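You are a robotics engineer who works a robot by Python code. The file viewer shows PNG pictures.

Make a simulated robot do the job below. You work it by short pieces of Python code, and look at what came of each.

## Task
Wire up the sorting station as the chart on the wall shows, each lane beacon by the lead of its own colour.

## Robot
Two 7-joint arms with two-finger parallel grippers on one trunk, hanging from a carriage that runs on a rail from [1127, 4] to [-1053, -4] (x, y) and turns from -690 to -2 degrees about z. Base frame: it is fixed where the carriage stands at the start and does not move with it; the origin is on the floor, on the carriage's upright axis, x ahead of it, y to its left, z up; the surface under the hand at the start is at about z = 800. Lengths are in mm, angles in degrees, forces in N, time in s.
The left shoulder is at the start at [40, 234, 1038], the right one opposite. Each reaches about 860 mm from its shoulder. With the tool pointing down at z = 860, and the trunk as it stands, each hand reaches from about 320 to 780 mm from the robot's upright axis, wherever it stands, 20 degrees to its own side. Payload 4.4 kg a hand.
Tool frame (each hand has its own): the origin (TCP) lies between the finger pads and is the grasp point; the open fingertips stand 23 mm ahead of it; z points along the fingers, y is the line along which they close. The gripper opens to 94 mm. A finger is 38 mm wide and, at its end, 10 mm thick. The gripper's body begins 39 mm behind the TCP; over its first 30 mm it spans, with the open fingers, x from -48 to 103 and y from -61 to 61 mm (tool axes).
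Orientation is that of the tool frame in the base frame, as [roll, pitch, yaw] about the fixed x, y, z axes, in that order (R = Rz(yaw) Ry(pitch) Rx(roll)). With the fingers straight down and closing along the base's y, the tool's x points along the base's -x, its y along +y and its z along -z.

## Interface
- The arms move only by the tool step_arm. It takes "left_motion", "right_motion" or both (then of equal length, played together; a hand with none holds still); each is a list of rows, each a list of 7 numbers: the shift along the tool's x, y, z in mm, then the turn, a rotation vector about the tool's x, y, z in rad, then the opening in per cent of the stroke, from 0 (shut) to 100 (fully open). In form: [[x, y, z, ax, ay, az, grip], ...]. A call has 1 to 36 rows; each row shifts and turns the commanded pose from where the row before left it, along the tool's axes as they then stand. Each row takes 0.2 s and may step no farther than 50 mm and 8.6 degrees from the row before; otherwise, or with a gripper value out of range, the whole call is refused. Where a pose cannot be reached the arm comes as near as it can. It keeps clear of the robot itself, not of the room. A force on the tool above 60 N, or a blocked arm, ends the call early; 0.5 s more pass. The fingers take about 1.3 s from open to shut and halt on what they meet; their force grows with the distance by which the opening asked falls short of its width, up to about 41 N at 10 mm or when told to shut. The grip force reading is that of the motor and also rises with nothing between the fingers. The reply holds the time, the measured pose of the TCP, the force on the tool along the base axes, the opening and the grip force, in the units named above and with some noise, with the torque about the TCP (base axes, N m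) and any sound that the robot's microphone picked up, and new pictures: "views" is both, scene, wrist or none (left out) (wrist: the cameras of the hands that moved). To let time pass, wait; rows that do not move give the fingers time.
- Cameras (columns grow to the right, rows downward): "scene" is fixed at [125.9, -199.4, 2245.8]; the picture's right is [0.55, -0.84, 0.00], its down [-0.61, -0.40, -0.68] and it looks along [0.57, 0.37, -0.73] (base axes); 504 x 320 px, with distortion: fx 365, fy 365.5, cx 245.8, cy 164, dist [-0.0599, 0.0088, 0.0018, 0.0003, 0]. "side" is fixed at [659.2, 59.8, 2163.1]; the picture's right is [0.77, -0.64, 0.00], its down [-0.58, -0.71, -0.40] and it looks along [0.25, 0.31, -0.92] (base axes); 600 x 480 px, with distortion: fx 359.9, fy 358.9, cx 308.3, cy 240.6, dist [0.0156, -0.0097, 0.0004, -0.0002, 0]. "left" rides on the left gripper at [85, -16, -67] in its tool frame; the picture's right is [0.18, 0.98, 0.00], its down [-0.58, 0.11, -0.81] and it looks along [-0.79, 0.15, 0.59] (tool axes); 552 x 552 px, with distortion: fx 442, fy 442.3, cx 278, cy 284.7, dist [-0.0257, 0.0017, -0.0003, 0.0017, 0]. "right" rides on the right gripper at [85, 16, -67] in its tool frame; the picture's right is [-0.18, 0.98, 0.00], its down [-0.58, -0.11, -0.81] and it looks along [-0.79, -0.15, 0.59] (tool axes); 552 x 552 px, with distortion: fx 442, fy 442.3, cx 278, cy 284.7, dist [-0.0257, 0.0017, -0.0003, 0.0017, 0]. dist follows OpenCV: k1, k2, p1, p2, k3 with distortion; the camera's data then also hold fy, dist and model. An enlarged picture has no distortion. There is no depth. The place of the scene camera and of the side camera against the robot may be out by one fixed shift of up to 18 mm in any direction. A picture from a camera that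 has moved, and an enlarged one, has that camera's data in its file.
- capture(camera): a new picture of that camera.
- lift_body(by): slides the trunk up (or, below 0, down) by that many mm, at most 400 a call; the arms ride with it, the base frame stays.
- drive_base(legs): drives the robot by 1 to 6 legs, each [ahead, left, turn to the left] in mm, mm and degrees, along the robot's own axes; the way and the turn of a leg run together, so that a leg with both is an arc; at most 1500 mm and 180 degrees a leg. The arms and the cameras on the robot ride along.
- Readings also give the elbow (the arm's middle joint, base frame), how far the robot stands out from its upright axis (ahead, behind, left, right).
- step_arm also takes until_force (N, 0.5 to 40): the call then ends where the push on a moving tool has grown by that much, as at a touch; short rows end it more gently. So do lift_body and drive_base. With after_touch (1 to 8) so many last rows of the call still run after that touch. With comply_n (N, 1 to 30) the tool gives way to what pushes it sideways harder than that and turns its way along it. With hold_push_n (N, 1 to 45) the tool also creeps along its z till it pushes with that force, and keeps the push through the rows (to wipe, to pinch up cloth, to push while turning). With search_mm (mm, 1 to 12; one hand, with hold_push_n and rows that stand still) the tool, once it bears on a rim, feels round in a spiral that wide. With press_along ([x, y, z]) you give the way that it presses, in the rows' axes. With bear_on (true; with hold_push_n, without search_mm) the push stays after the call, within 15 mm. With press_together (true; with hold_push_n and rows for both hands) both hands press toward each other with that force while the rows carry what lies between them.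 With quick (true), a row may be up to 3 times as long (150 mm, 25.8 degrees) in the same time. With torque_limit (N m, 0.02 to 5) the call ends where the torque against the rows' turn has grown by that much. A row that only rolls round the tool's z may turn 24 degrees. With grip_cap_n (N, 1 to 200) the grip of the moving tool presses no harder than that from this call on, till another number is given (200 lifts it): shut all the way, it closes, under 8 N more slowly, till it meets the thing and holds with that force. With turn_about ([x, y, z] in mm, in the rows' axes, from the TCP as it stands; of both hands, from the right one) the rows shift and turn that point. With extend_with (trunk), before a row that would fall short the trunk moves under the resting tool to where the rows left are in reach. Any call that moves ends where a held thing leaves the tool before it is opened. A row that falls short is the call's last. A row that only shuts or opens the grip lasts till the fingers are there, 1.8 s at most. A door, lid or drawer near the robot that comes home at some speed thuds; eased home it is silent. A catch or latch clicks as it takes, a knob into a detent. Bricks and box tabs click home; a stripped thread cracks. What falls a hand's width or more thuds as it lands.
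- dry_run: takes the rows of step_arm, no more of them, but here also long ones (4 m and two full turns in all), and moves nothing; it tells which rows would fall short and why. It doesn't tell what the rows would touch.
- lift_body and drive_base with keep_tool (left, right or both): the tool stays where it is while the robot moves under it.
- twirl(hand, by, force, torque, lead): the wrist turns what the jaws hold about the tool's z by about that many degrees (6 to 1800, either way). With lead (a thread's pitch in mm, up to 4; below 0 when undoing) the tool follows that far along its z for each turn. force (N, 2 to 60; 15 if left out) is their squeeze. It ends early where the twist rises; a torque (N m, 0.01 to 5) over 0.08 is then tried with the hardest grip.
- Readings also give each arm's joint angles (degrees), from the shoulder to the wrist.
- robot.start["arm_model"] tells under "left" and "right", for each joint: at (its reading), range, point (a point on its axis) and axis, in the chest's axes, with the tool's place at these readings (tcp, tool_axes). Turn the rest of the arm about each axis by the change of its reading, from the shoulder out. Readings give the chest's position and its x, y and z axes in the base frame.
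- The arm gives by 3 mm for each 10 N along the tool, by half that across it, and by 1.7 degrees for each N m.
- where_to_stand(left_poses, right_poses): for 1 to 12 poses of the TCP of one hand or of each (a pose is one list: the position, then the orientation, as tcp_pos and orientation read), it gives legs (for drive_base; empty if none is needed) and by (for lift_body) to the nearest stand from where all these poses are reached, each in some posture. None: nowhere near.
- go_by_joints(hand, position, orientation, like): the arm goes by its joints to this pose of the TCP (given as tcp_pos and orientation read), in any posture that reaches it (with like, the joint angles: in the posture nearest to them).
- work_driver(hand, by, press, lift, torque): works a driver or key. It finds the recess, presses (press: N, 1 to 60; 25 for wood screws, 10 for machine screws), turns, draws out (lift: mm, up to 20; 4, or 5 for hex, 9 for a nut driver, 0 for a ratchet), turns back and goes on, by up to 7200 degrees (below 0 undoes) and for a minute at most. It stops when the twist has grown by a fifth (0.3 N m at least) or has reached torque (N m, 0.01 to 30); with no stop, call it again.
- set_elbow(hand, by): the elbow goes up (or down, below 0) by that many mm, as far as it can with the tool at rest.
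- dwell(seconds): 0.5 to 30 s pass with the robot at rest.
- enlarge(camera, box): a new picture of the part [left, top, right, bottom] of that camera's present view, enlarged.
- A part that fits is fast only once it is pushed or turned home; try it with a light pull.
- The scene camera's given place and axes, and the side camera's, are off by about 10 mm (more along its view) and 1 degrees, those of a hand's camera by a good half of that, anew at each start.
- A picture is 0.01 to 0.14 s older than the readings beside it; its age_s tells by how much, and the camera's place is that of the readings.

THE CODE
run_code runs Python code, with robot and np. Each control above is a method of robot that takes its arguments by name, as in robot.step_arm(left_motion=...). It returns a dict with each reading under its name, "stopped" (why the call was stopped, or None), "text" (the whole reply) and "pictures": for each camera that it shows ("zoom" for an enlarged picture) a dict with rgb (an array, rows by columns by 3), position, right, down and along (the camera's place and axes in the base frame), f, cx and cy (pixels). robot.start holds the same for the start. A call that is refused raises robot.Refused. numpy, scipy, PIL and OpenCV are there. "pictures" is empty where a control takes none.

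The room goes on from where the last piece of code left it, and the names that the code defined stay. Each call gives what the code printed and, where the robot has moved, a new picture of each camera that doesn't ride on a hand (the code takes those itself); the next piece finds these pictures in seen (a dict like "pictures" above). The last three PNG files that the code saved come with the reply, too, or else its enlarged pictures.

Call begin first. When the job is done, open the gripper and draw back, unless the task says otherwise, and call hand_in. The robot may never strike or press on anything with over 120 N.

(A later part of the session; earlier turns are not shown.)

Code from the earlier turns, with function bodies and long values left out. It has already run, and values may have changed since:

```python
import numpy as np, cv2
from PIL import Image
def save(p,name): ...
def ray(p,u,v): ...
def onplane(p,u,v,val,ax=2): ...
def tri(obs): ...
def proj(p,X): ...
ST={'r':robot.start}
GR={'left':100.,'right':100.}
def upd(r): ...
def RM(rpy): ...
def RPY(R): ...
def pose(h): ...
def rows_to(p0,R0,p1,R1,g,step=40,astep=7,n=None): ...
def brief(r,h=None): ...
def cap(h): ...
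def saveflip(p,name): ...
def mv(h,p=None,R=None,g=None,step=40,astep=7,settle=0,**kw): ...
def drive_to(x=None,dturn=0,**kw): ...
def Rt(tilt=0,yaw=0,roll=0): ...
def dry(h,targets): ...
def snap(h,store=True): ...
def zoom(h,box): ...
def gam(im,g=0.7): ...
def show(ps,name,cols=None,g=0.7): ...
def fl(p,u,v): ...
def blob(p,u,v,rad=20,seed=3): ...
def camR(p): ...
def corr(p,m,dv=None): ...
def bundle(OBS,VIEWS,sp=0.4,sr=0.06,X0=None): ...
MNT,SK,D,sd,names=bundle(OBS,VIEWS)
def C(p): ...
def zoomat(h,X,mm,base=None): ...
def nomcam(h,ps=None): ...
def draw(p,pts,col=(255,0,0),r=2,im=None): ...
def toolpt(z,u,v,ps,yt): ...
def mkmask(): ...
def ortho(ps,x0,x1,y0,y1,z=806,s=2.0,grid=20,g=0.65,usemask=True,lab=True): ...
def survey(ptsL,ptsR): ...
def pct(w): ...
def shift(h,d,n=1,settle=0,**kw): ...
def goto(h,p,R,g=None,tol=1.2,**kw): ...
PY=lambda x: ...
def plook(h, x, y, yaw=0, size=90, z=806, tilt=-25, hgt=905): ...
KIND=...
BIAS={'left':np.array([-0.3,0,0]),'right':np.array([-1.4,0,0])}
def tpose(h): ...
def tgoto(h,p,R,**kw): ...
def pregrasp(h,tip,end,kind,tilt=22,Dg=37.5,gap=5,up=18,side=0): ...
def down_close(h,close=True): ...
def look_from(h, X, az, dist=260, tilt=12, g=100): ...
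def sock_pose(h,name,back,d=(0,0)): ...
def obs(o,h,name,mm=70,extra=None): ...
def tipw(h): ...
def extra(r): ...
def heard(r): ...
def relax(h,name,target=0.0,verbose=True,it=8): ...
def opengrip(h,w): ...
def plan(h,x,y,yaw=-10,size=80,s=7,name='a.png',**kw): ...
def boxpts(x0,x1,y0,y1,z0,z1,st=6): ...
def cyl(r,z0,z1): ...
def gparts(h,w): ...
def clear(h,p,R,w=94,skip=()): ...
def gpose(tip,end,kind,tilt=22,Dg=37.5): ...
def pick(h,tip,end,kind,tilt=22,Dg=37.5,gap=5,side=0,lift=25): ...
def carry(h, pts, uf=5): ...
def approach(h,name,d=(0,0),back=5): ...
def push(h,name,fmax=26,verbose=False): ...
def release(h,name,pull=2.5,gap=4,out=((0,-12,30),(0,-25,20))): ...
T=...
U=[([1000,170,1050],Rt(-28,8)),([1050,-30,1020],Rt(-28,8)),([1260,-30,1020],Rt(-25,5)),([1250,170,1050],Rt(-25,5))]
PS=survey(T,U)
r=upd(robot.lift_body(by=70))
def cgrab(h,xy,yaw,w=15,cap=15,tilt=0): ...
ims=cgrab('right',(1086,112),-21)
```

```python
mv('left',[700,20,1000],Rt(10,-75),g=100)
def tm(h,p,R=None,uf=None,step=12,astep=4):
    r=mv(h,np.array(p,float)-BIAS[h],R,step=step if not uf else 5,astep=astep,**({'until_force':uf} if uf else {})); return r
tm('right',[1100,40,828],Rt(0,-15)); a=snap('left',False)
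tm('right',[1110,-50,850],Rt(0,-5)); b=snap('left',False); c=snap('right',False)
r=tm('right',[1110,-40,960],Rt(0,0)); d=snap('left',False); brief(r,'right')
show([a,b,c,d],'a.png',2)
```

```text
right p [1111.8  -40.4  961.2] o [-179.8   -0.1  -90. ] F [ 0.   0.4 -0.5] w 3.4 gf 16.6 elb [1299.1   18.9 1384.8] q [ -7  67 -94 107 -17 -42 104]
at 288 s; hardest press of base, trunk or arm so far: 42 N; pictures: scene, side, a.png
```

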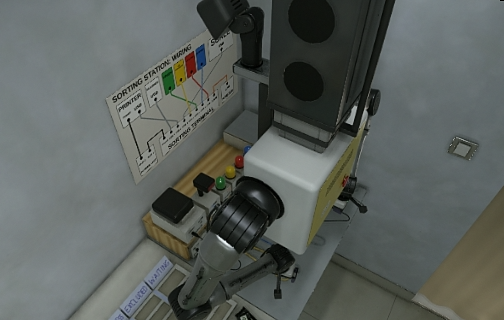

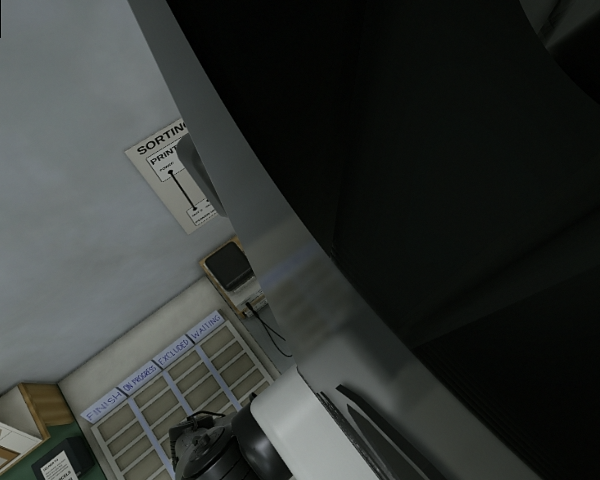

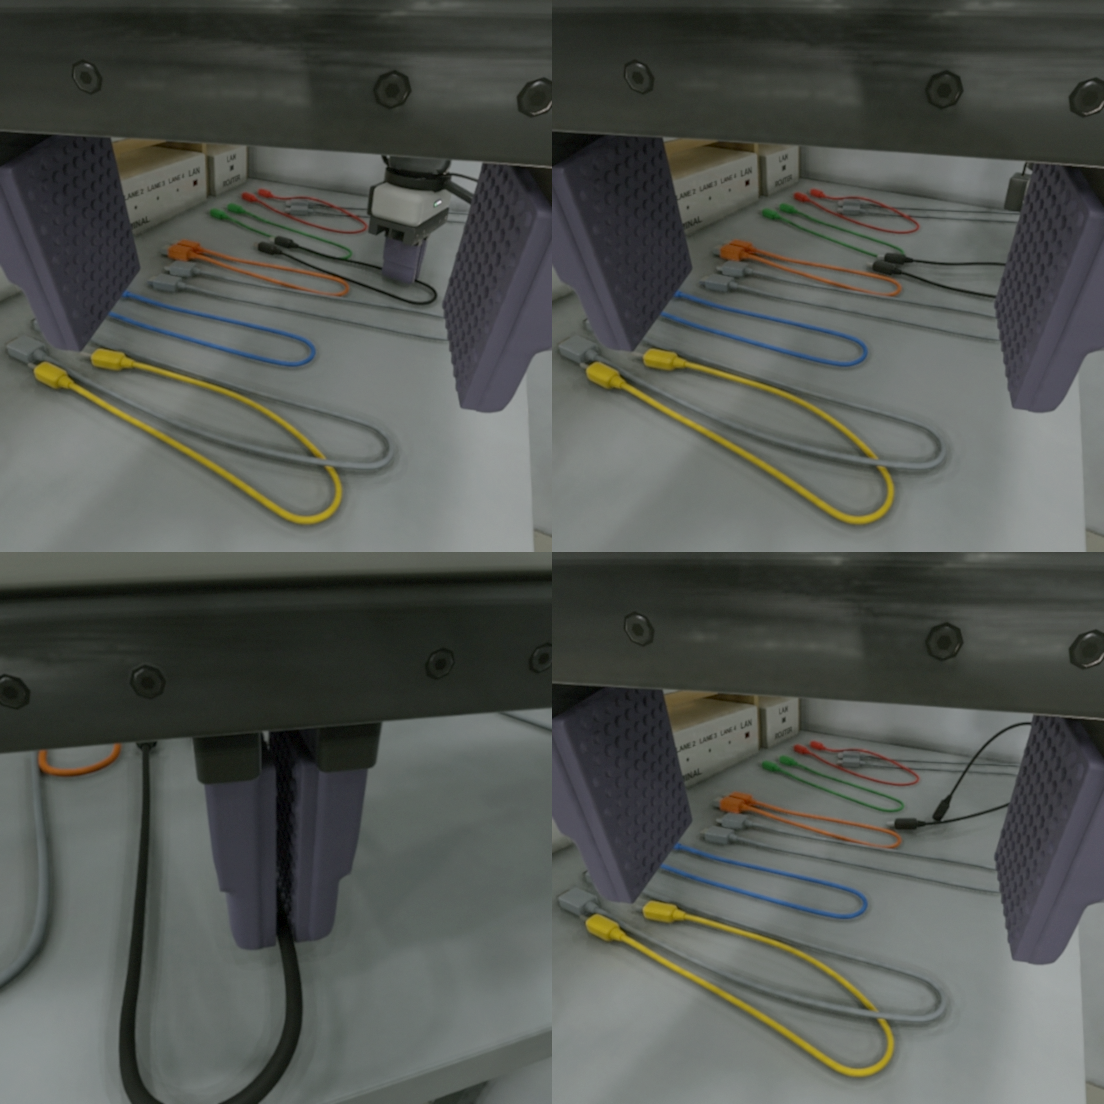

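```python
mv('left',[640,60,1080],Rt(15,-85),g=100)
r=tm('right',[1110,20,1050],Rt(0,0)); a=snap('left',False)
r=tm('right',[1110,40,1150],Rt(0,0)); upd(robot.dwell(seconds=1)); b=snap('left',False); brief(r,'right')
show([a,b],'a.png',2)
```

```text
right p [1111.5   39.7 1150. ] o [180.   -0.1 -90. ] F [ 0.5  0.2 -0.5] w 3.4 gf 16.2 elb [1338.9   41.1 1547.9] q [  0  93 -90 143   0 -49  90]
at 297 s; hardest press of base, trunk or arm so far: 42 N; pictures: scene, side, a.png
```

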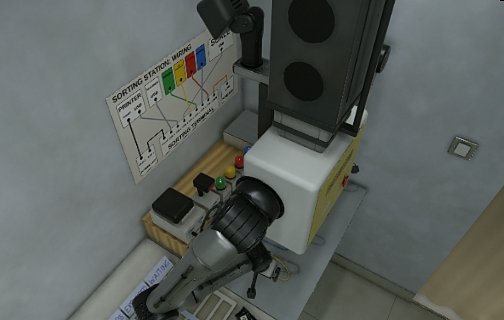

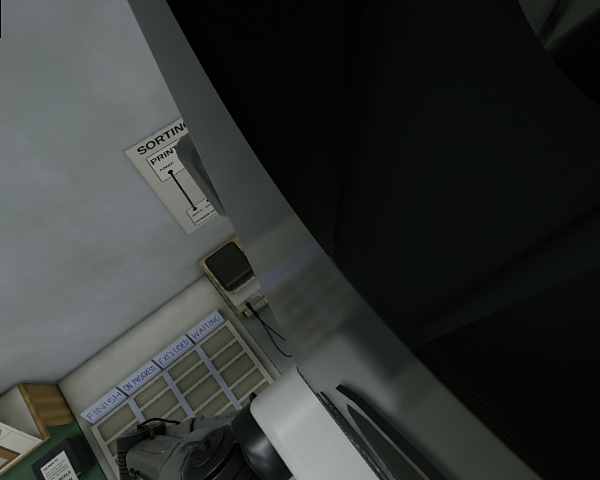

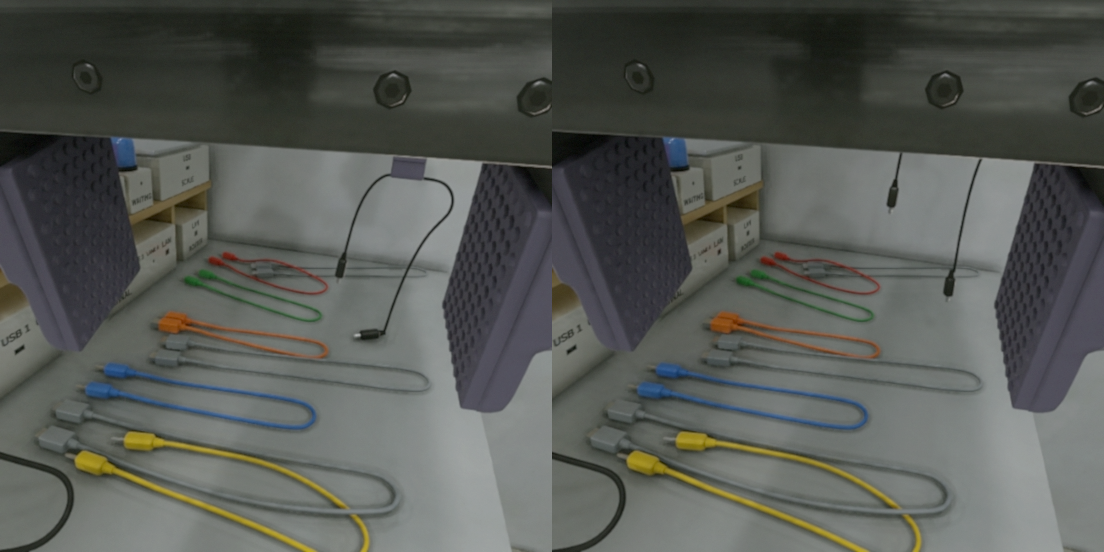

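```python
mv('left',[430,150,1100],Rt(10,-60),g=100)
tm('right',[1050,200,1130],Rt(0,0)); r=tm('right',[722,285,1120],Rt(0,0)); upd(robot.dwell(seconds=1.5)); brief(r,'right')
ims=[snap('left',False)]
for p in ([722,285,1058],[726,240,1025],[740,190,975],[753,150,920],[757,115,860],[757,105,826]):
    r=tm('right',p,Rt(0,0),step=8); ims.append(snap('left',False))
brief(r,'right')
show([ims[0],ims[2],ims[4],ims[6]],'a.png',2)
```

```text
right p [ 724.3  284.2 1121.5] o [180.   -0.1 -90. ] F [ 0.  -0.2 -1.3] w 3.4 gf 16.4 elb [1043.5  238.6 1247.5] q [  31   17  -79  114   35 -101   85]
right p [758.7 104.3 827. ] o [-179.6    0.1  -89.9] F [ 0.2  0.  -0.1] w 3.4 gf 16.7 elb [1015.7   96.  1189.5] q [  9  13 -94  70   9 -58  89]
at 329 s; hardest press of base, trunk or arm so far: 42 N; pictures: scene, side, a.png
```

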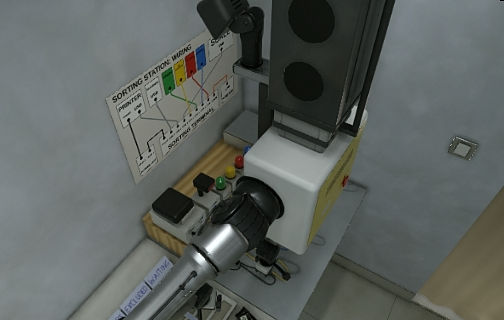

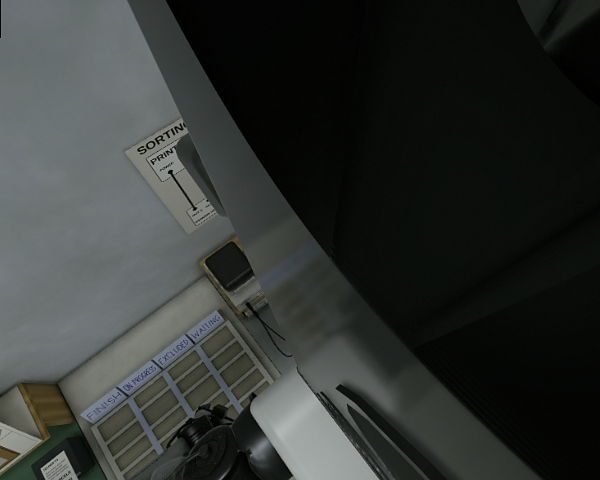

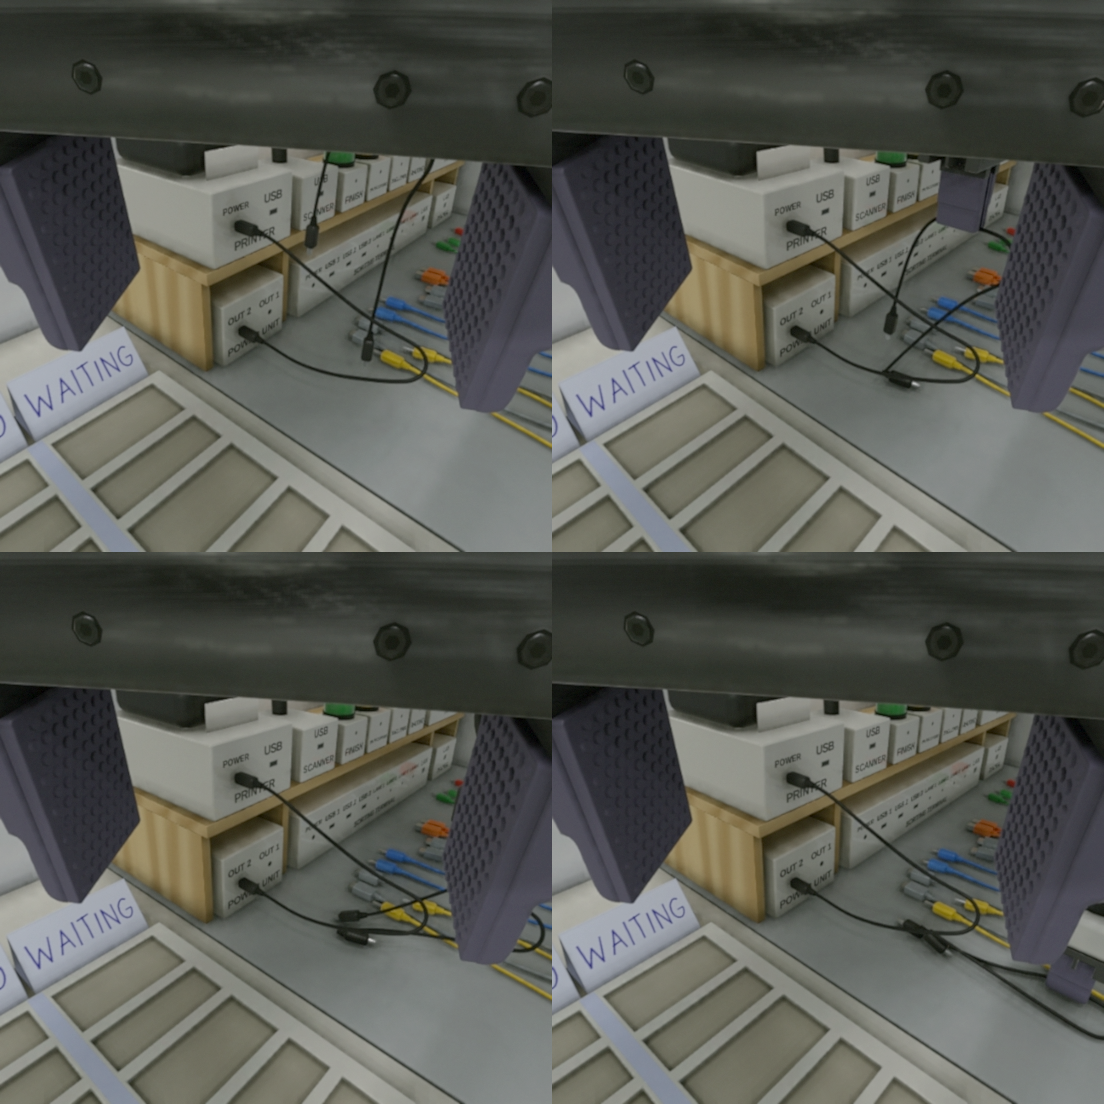

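```python
a=zoomat('left',[720,250,806],160)
r=tm('right',[757,30,830],Rt(0,0),step=8); b=zoomat('left',[720,200,806],200); c=snap('right',False)
show([a,b,c],'a.png')
```

```text
at 332 s; hardest press of base, trunk or arm so far: 42 N; pictures: scene, side, a.png
```

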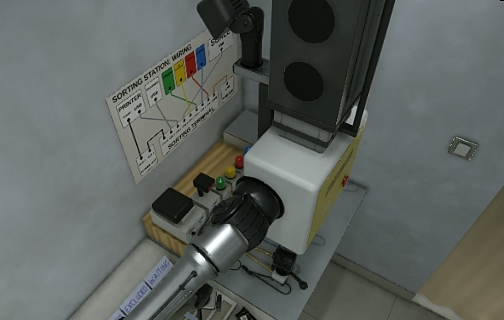

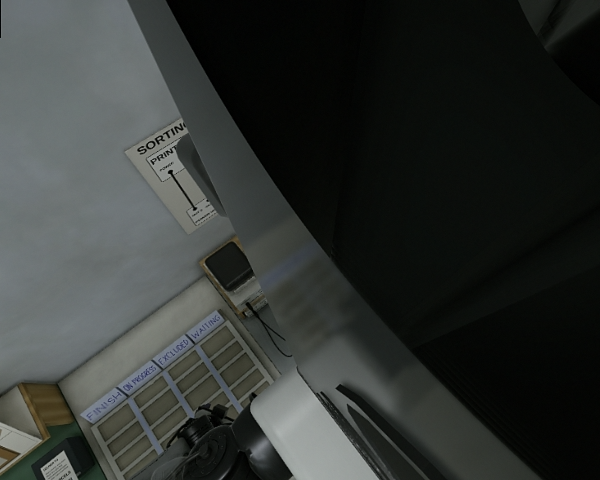

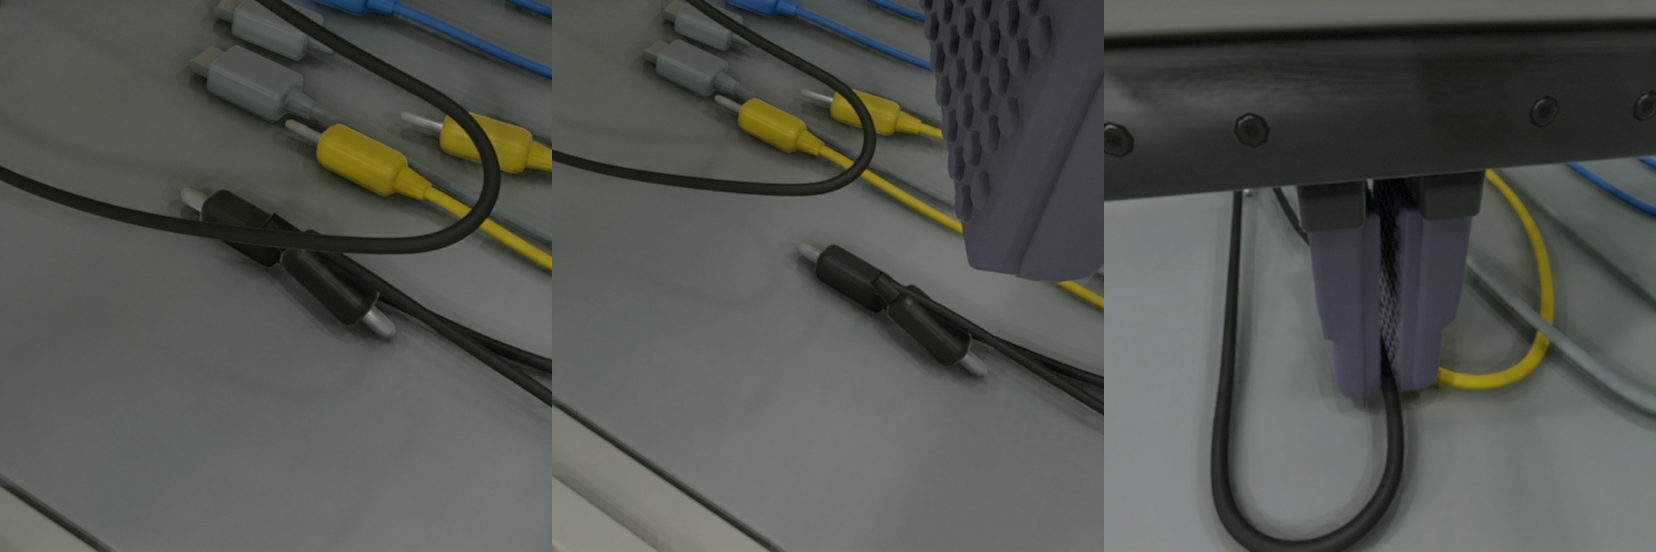

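```python
def path(h,pts,step=10,astep=4,**kw):
    p0,Ra=pose(h); rows=[]
    for p,R in pts:
        p=np.array(p,float)-BIAS[h]; rows+=rows_to(p0,Ra,p,R,GR[h],step,astep); p0,Ra=p,R
    for i in range(0,len(rows),36):
        r=upd(robot.step_arm(**{h+'_motion':rows[i:i+36]},**kw))
        if r['stopped']: print('STOP',r['stopped']); break
    return r
path('right',[([757,60,950],Rt(0)),([745,130,1060],Rt(0)),([740,180,1130],Rt(0)),([705,250,1125],Rt(0))],step=14); upd(robot.dwell(seconds=2)); brief(ST['r'],'right')
a=snap('left',False)
path('right',[([705,160,1045],Rt(0)),([715,115,1005],Rt(0,-5))],step=10); b=snap('left',False)
path('right',[([745,50,935],Rt(0,-15)),([750,5,860],Rt(0,-8)),([748,-5,826],Rt(0,0))],step=10); c=snap('left',False); d=snap('right',False)
show([a,b,c,d],'a.png',2)
```

```text
right p [ 708.1  252.3 1126.3] o [179.9  -0.1 -90. ] F [ 0.5  0.2 -1. ] w 3.4 gf 16.6 elb [1027.2  204.4 1227.4] q [  25   14  -78  116   29 -106   85]
at 352 s; hardest press of base, trunk or arm so far: 42 N; pictures: scene, side, a.png
```

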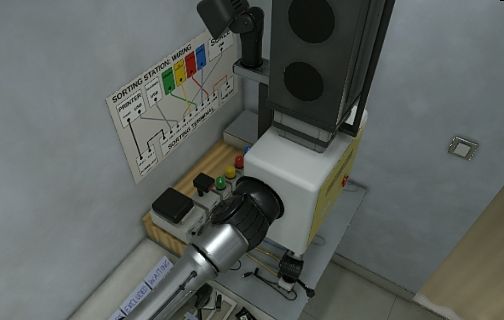

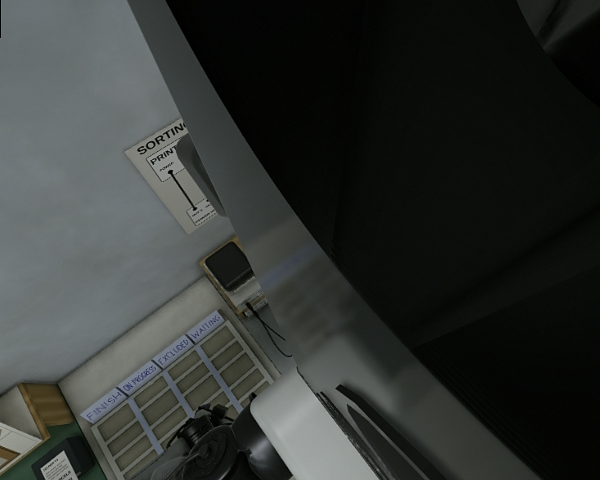

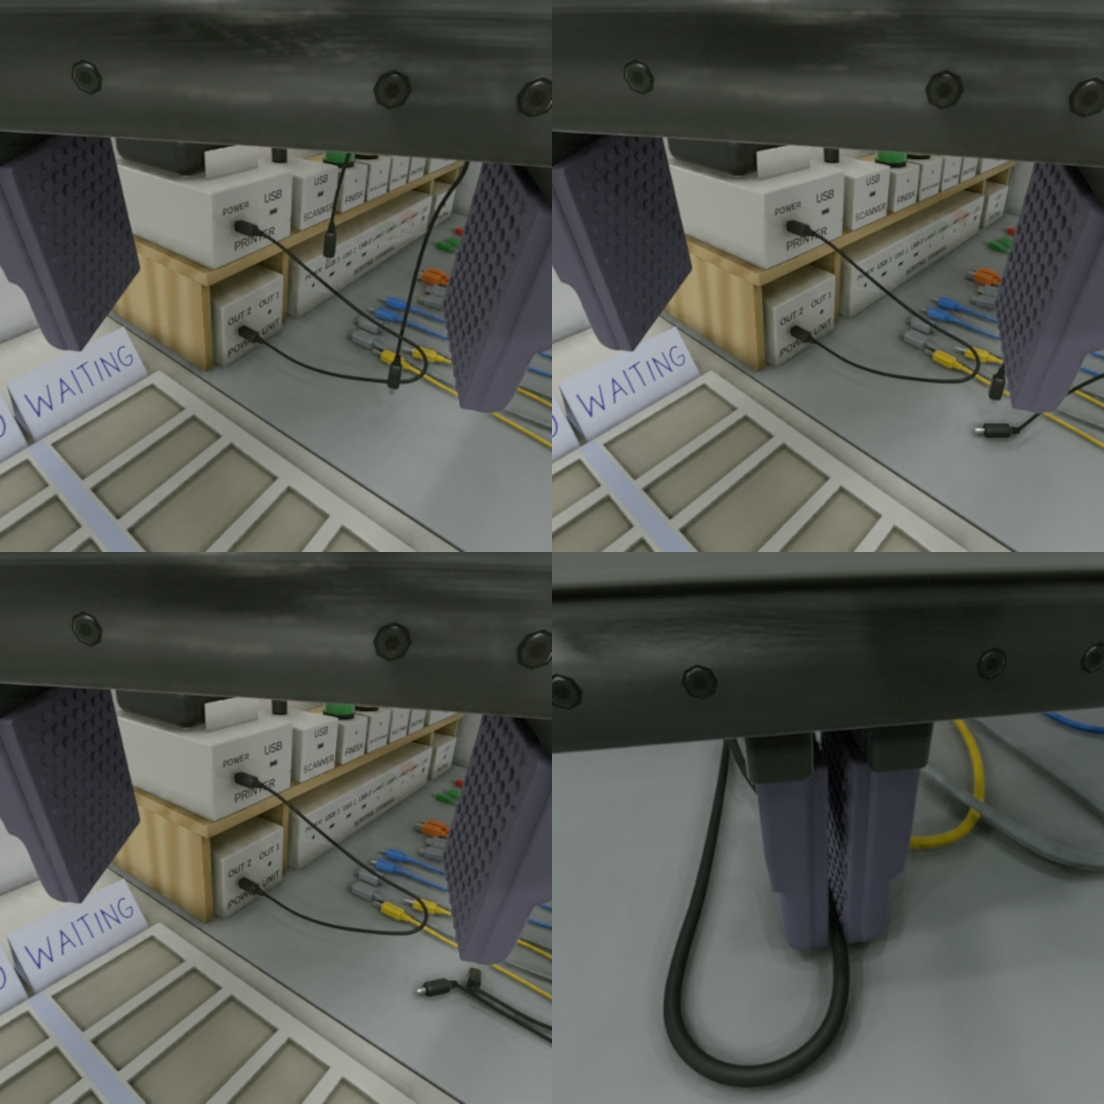

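```python
r=upd(robot.step_arm(right_motion=[[0,0,0,0,0,0,pct(14)]]*3,grip_cap_n=200)); GR['right']=pct(14)
shift('right',[0,0,60],n=4); mv('right',[800,60,980],Rt(-10,0),g=100)
ps=survey([],[([730,60,1000],Rt(-25,8))])
ps.append(zoomat('right',[710,160,806],130))
Image.fromarray(ortho(ps,620,840,-40,300,s=2.5,grid=20)).save('a.png')
```

```text
right [730.5, 60.8, 1001.6] [1040.7, 125.5, 1198.9] [-179.9, -25.3, -82.3]
at 357 s; hardest press of base, trunk or arm so far: 42 N; pictures: scene, side, a.png
```

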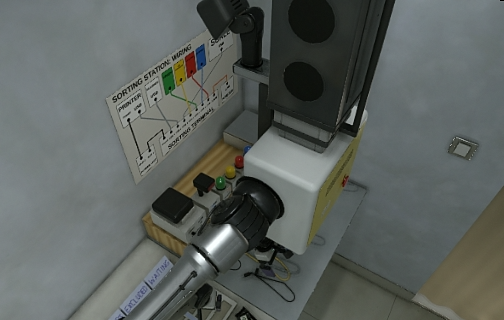

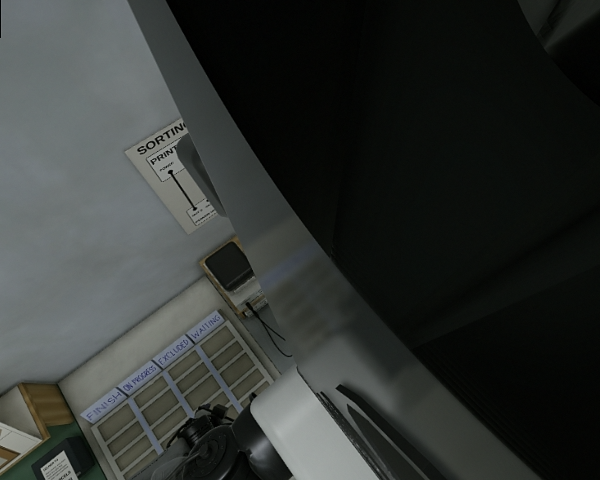

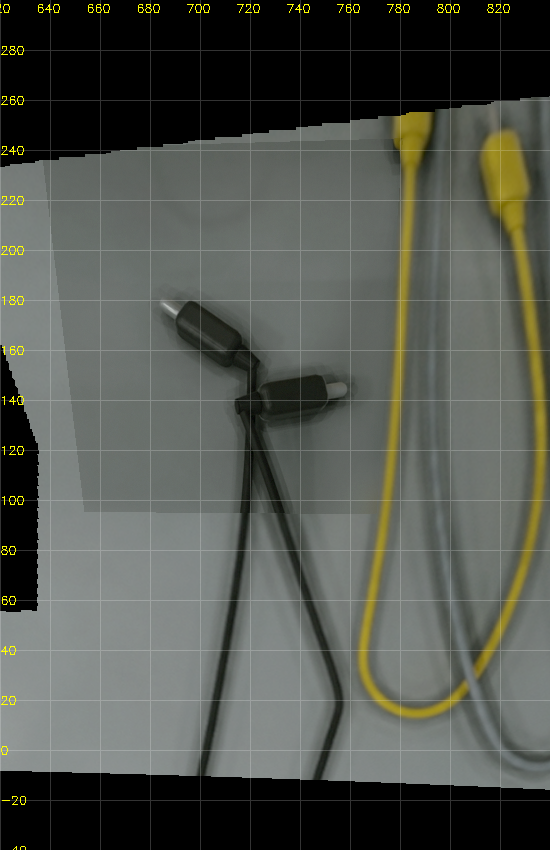

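```python
def letgo(h,w=14,up=50):
    GR[h]=pct(w); r=upd(robot.step_arm(**{h+'_motion':[[0,0,0,0,0,0,GR[h]]]*3},grip_cap_n=200))
    return shift(h,[0,0,up],n=5)
def drag(h,xy,yaw,pts,w=15,z=831):
    ims=cgrab(h,xy,yaw,w=w)
    if GR[h]!=0 or not 2<ST['r'][h+'_width']<5.5: print('bad grip'); return ims
    shift(h,[0,0,z-823],n=2)
    r=path(h,[([x,y,z],Rt(0,yw)) for x,y,yw in pts],step=5,until_force=4)
    if r['stopped']: return ims+[snap(h,False)]
    shift(h,[0,0,825-z],n=2); ims.append(snap(h,False)); letgo(h); return ims
i1=drag('right',(769,62),-6,[(776,0,-4),(780,-60,0)])
i2=drag('right',(889,120),3,[(892,-65,0)])
show(i1+i2,'a.png',3)
```

```text
touch True [0.5 0.9 0.8]
w 3.4 gf 16.9
touch True [ 1.4 -0.1  0.5]
w 3.4 gf 16.4
at 396 s; hardest press of base, trunk or arm so far: 42 N; pictures: scene, side, a.png
```

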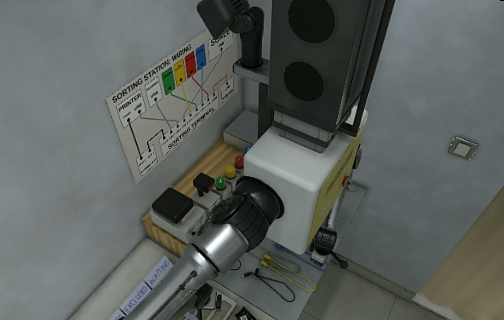

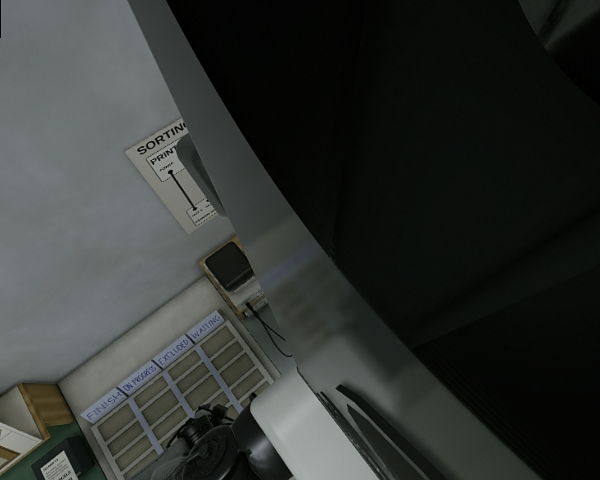

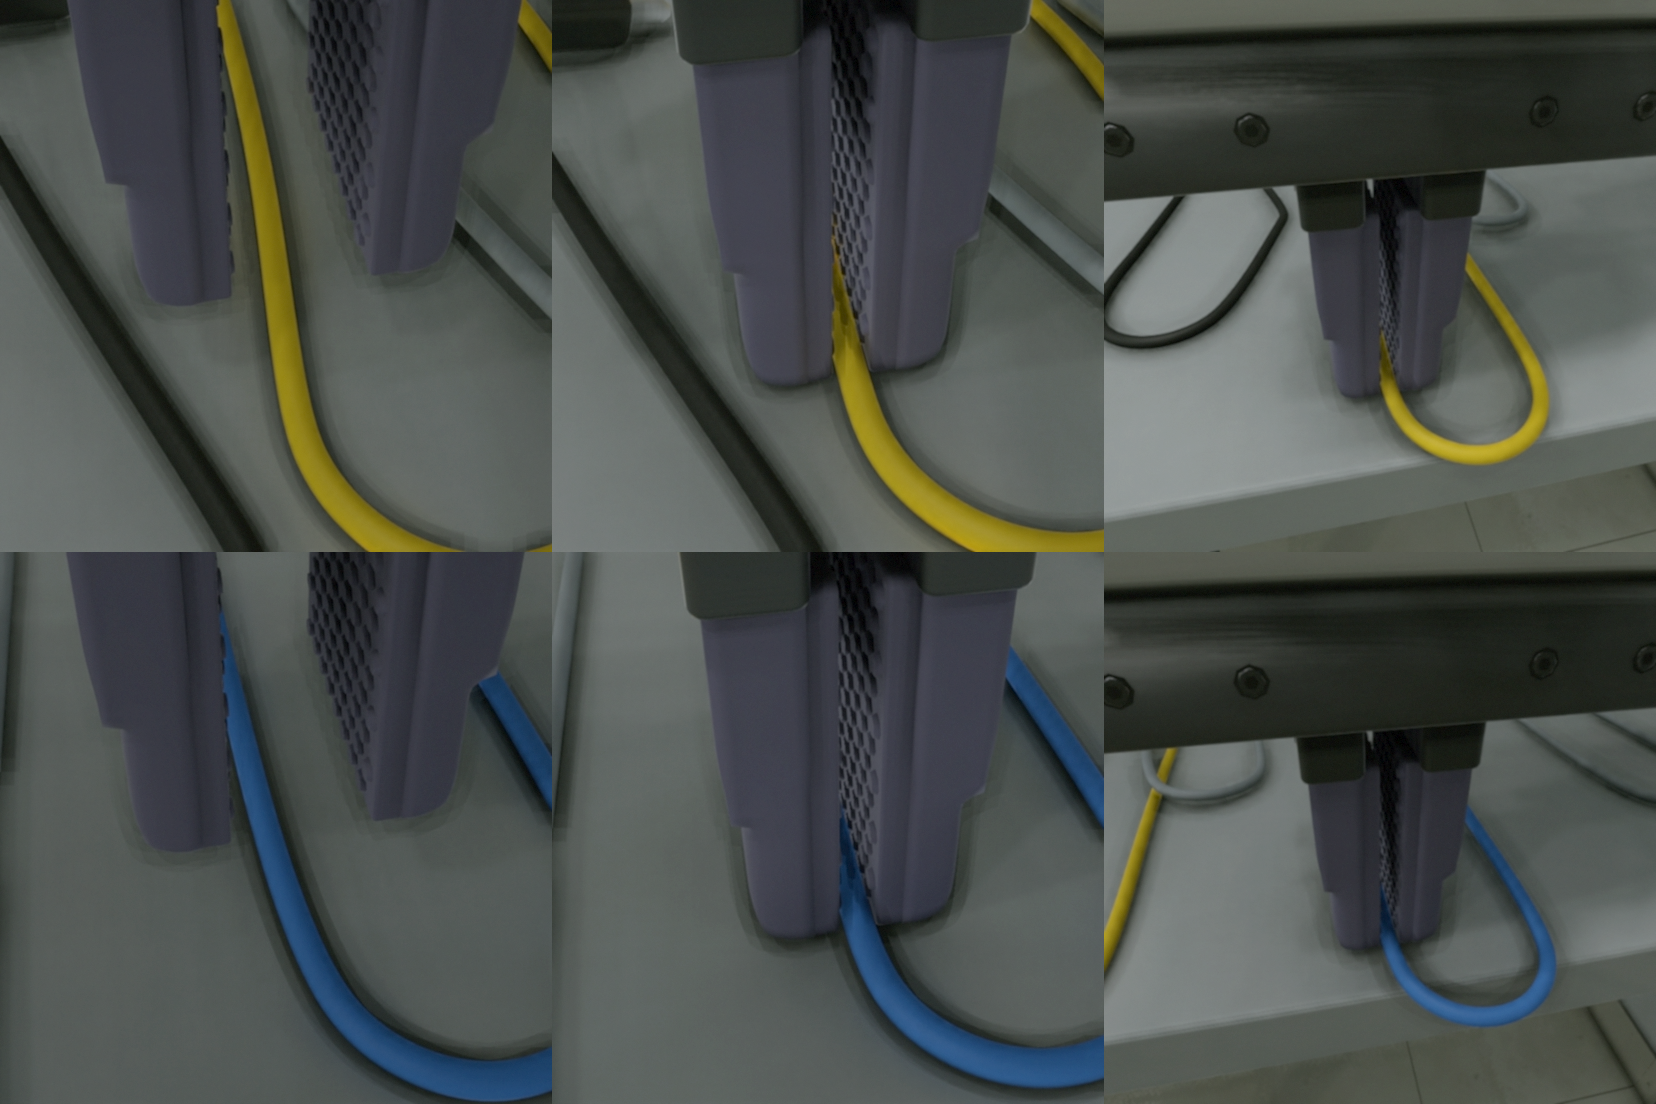

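```python
mv('right',[1000,50,950],Rt(0,0))
i1=drag('right',(1120,163),-12,[(1098,50,-10),(1090,-62,-2)])
mv('right',[1150,50,950],Rt(0,0))
i2=drag('right',(1213,183),-10,[(1185,80,-14),(1170,-55,-5)],z=860)
mv('right',[1170,0,980],Rt(0,0),g=100)
PS=survey([],[([1270,130,1030],Rt(-25,5)),([1230,-50,1020],Rt(-25,5)),([1050,-50,1020],Rt(-28,8)),([1050,160,1050],Rt(-28,8)),([850,160,1050],Rt(-28,8)),([830,-40,1020],Rt(-28,8))])
Image.fromarray(ortho(PS,620,1430,-150,410,s=1.6,grid=50,z=803)).save('a.png')
```

```text
touch True [0.8 0.3 0.5]
w 3.3 gf 16.8
touch True [-0.7 -0.8  1.4]
w 3.2 gf 17.0
right [1268.8, 130.7, 1030.0] [1327.7, 55.2, 1464.4] [-179.9, -25.1, -85.0]
right [1230.1, -49.8, 1018.8] [1330.4, 26.1, 1478.2] [179.8, -25.2, -84.7]
right [1050.5, -51.4, 1020.5] [1292.6, 5.5, 1375.0] [179.9, -27.7, -82.0]
right [1049.7, 160.9, 1051.1] [1278.3, 83.8, 1357.3] [-180.0, -28.3, -82.1]
right [850.6, 158.7, 1048.5] [1146.0, 125.5, 1238.2] [180.0, -27.9, -82.1]
right [831.2, -39.6, 1020.3] [1138.7, 18.3, 1225.4] [179.9, -27.8, -81.7]
at 456 s; hardest press of base, trunk or arm so far: 42 N; pictures: scene, side, a.png
```

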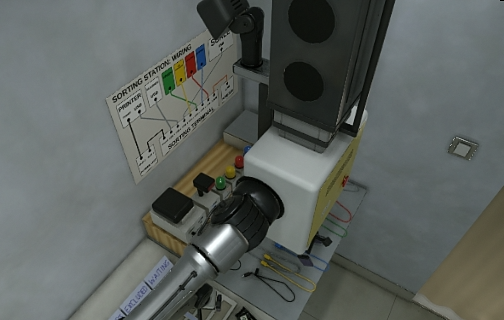

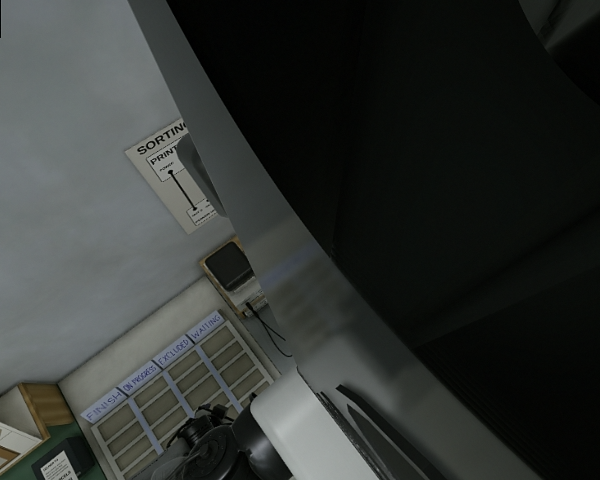

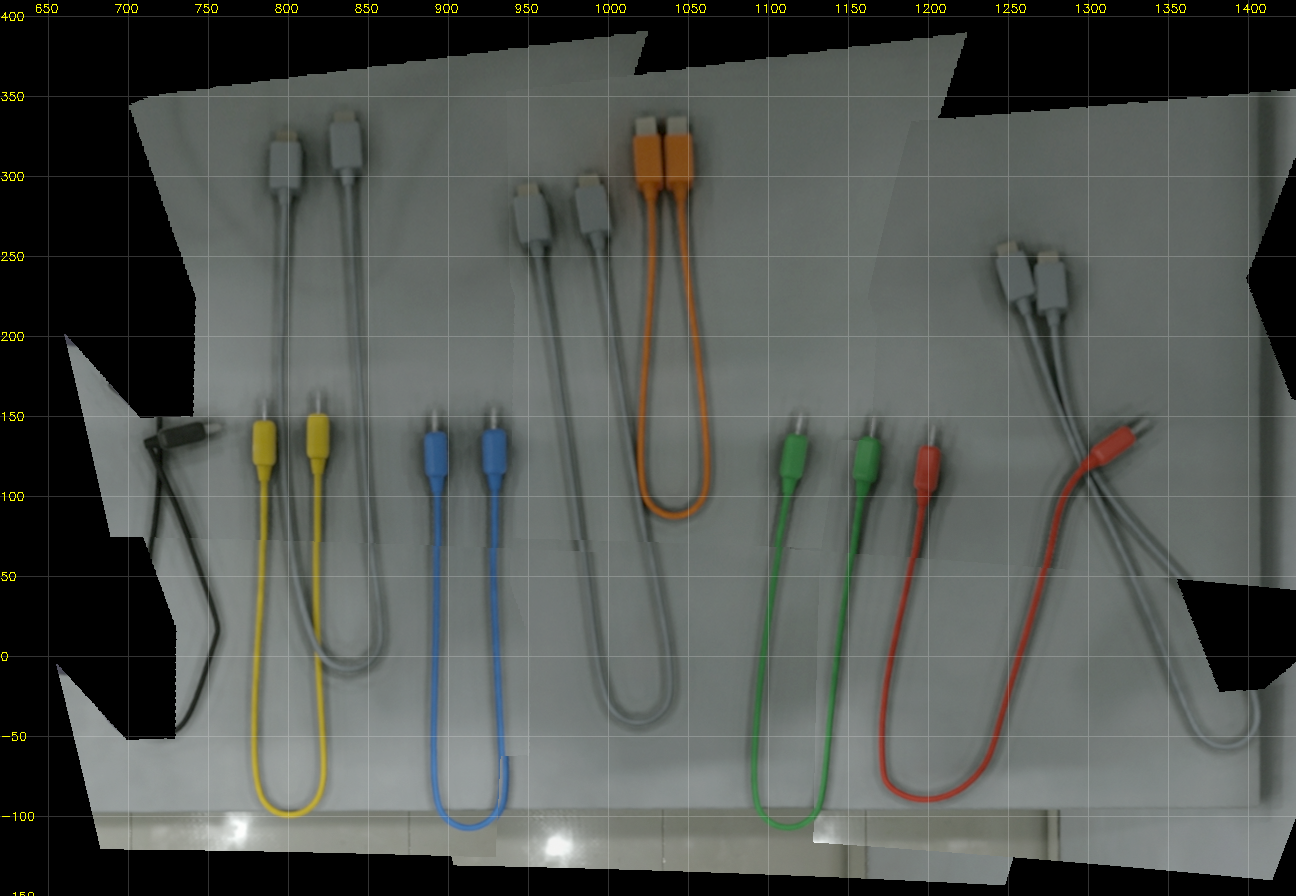

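```python
mv('right',[1100,200,1100],Rt(0,0))
r=upd(robot.lift_body(by=-80)); print(r['chest position']); brief(r)
mv('left',[600,130,1030],Rt(0,-20)); mv('left',[800,180,1000],Rt(-15,-10))
ps=plan('left',818,315,yaw=-10,size=90,s=7)
```

```text
[729.4, 3.0, 1477.7]
left p [ 430.2  153.1 1019.5] o [ 179.7   10.1 -150.2] F [-0.2 -0.1 -0.6] w 94.2 gf 0.2 elb [ 143.   126.4 1375.4] q [  44   74 -120  136   11  -50   33]
right p [1099.   200.8 1021.9] o [-179.9   -0.2  -90.1] F [ 0.   0.9 -0.7] w 94.0 gf 0.1 elb [1326.9   69.  1379.5] q [ 10  79 -70 129  37 -58  64]
at 465 s; hardest press of base, trunk or arm so far: 42 N; pictures: scene, side, a.png
```

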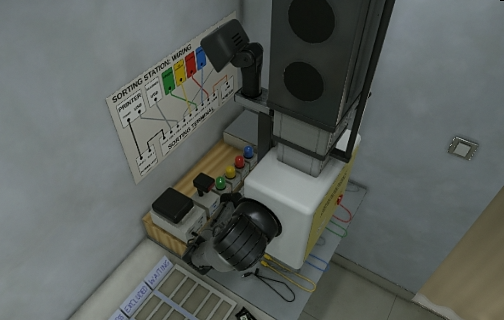

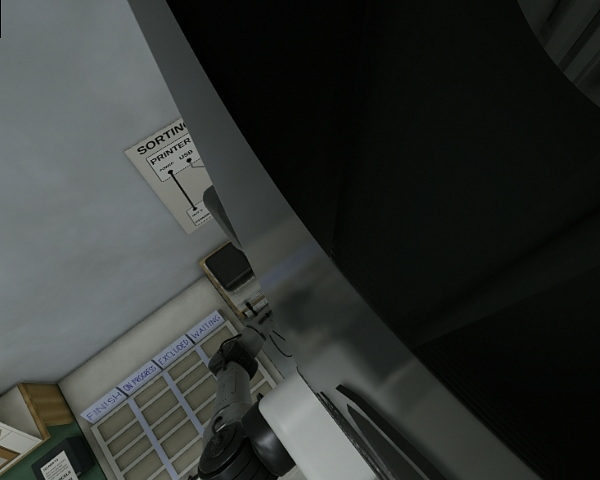

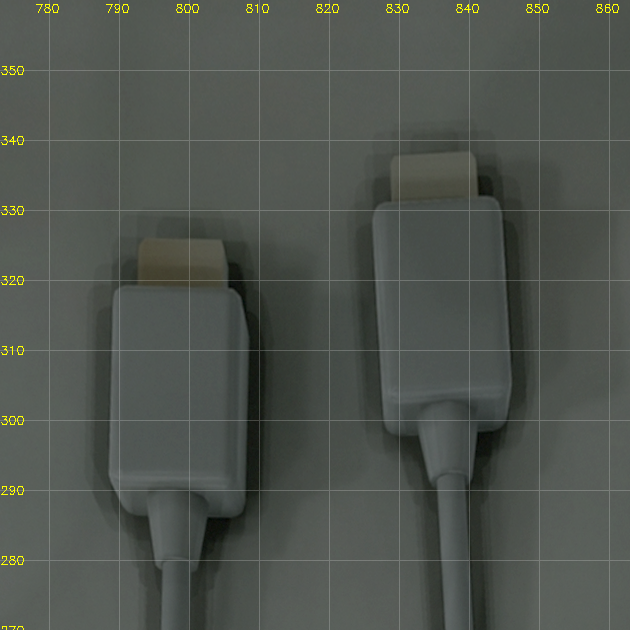

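```python
KIND['usb']=dict(nose=9,w=18,h=12)
def watch(o,h,name,az=None,dist=320,tilt=12):
    az=az if az is not None else (62 if o=='right' else -62)
    Po,Ro=look_from(o,SK[name]+[0,-15,0],az,dist,tilt); cl=clear(o,Po,Ro); print('obs at',Po,cl); assert not cl
    p0,_=pose(o); s=1 if o=='right' else -1
    mv(o,[Po[0]+s*30,Po[1],max(Po[2],p0[2])],Ro,g=100); r=mv(o,Po,Ro,settle=2)
    return r
def views(o,h,name):
    z,zd=obs(o,h,name,60); n=snap(h,False)
    return [zd,draw(n,list(SK.values()),(0,255,0),1)]
ims=pick('left',(799.2,325.7),(798.3,279.3),'usb')
Rs=sock_pose('left','USB1',0)[1]
ok=carry('left',[([866,340,842],Rs),([866,378,842],Rs)])
if ok: approach('left','USB1')
watch('right','left','USB1')
show(ims+views('right','left','USB1'),'a.png',2)
```

```text
clear {}
touch True off [0.42 0.62 0.08] F [-0.6, -0.4, -0.3]
w 16.7 gf 41.0 F [1.0, 0.0, -0.1] tip in tool [-25.71   0.    33.81]
lifted [0.4, 0.3, 0.2] 16.7 None
clear at home {'fing-panel': 1.9, 'box-panel': 2.3}
err was [0.05 0.11 1.39] F [-1.0, -0.3, 0.2] o [179.7, 22.0, -90.0]
obs at [1037.05  298.5   926.13] {}
at 488 s; hardest press of base, trunk or arm so far: 42 N; pictures: scene, side, a.png
```

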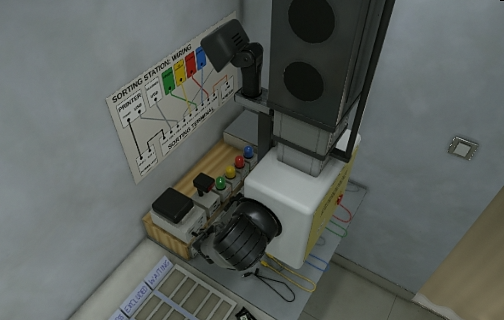

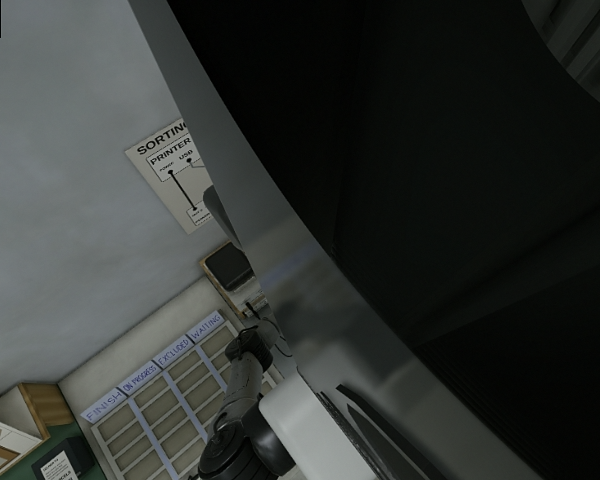

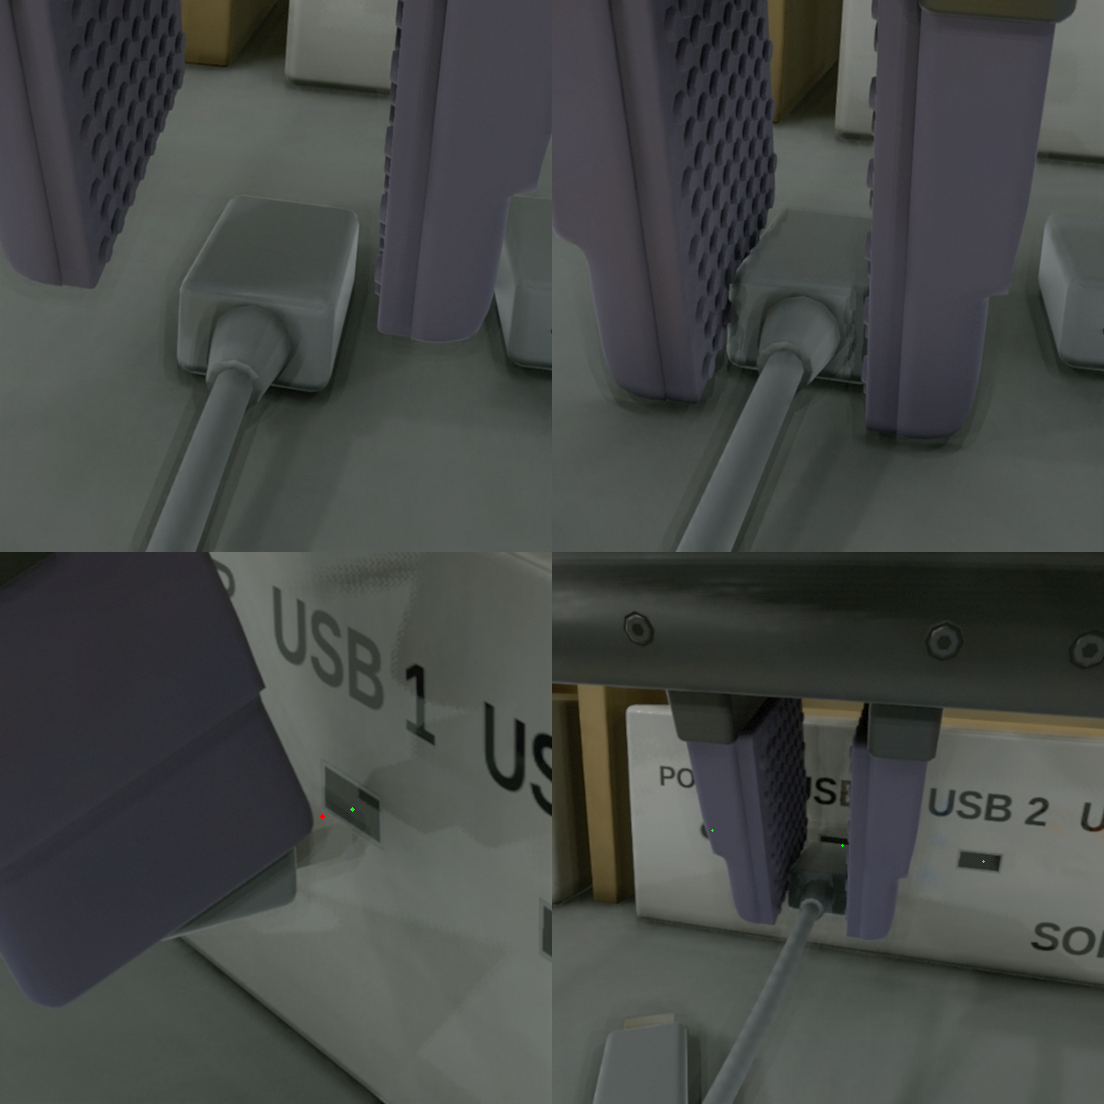

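```python
shift('left',[-0.3,0,0.5],settle=1)
s=push('left','USB1')
if s=='home':
    release('left','USB1')
z=zoomat('right',SK['USB1']+[0,-15,0],70); n=snap('right',False)
show([z,n],'a.png')
```

```text
-2.4/-0 -0.3/0 -0.4/-0 0.6/2 1.7/2 2.0/3 2.5/7 2.5/6 2.8/8 3.8/10 4.0/10 4.9/12 5.1/13 7.8/9*heard: snap 8.2/10 8.2/12 8.3/14
home tip [0.1  8.29 0.29] F [ -1.5 -14.1   0.8] w 16.7
pull [1.0, 2.9, -0.4] moved -0.09 []
rest [0.1 8.2 0.3] [-1.2, 0.2, 0.3]
at 513 s; hardest press of base, trunk or arm so far: 42 N; pictures: scene, side, a.png
```

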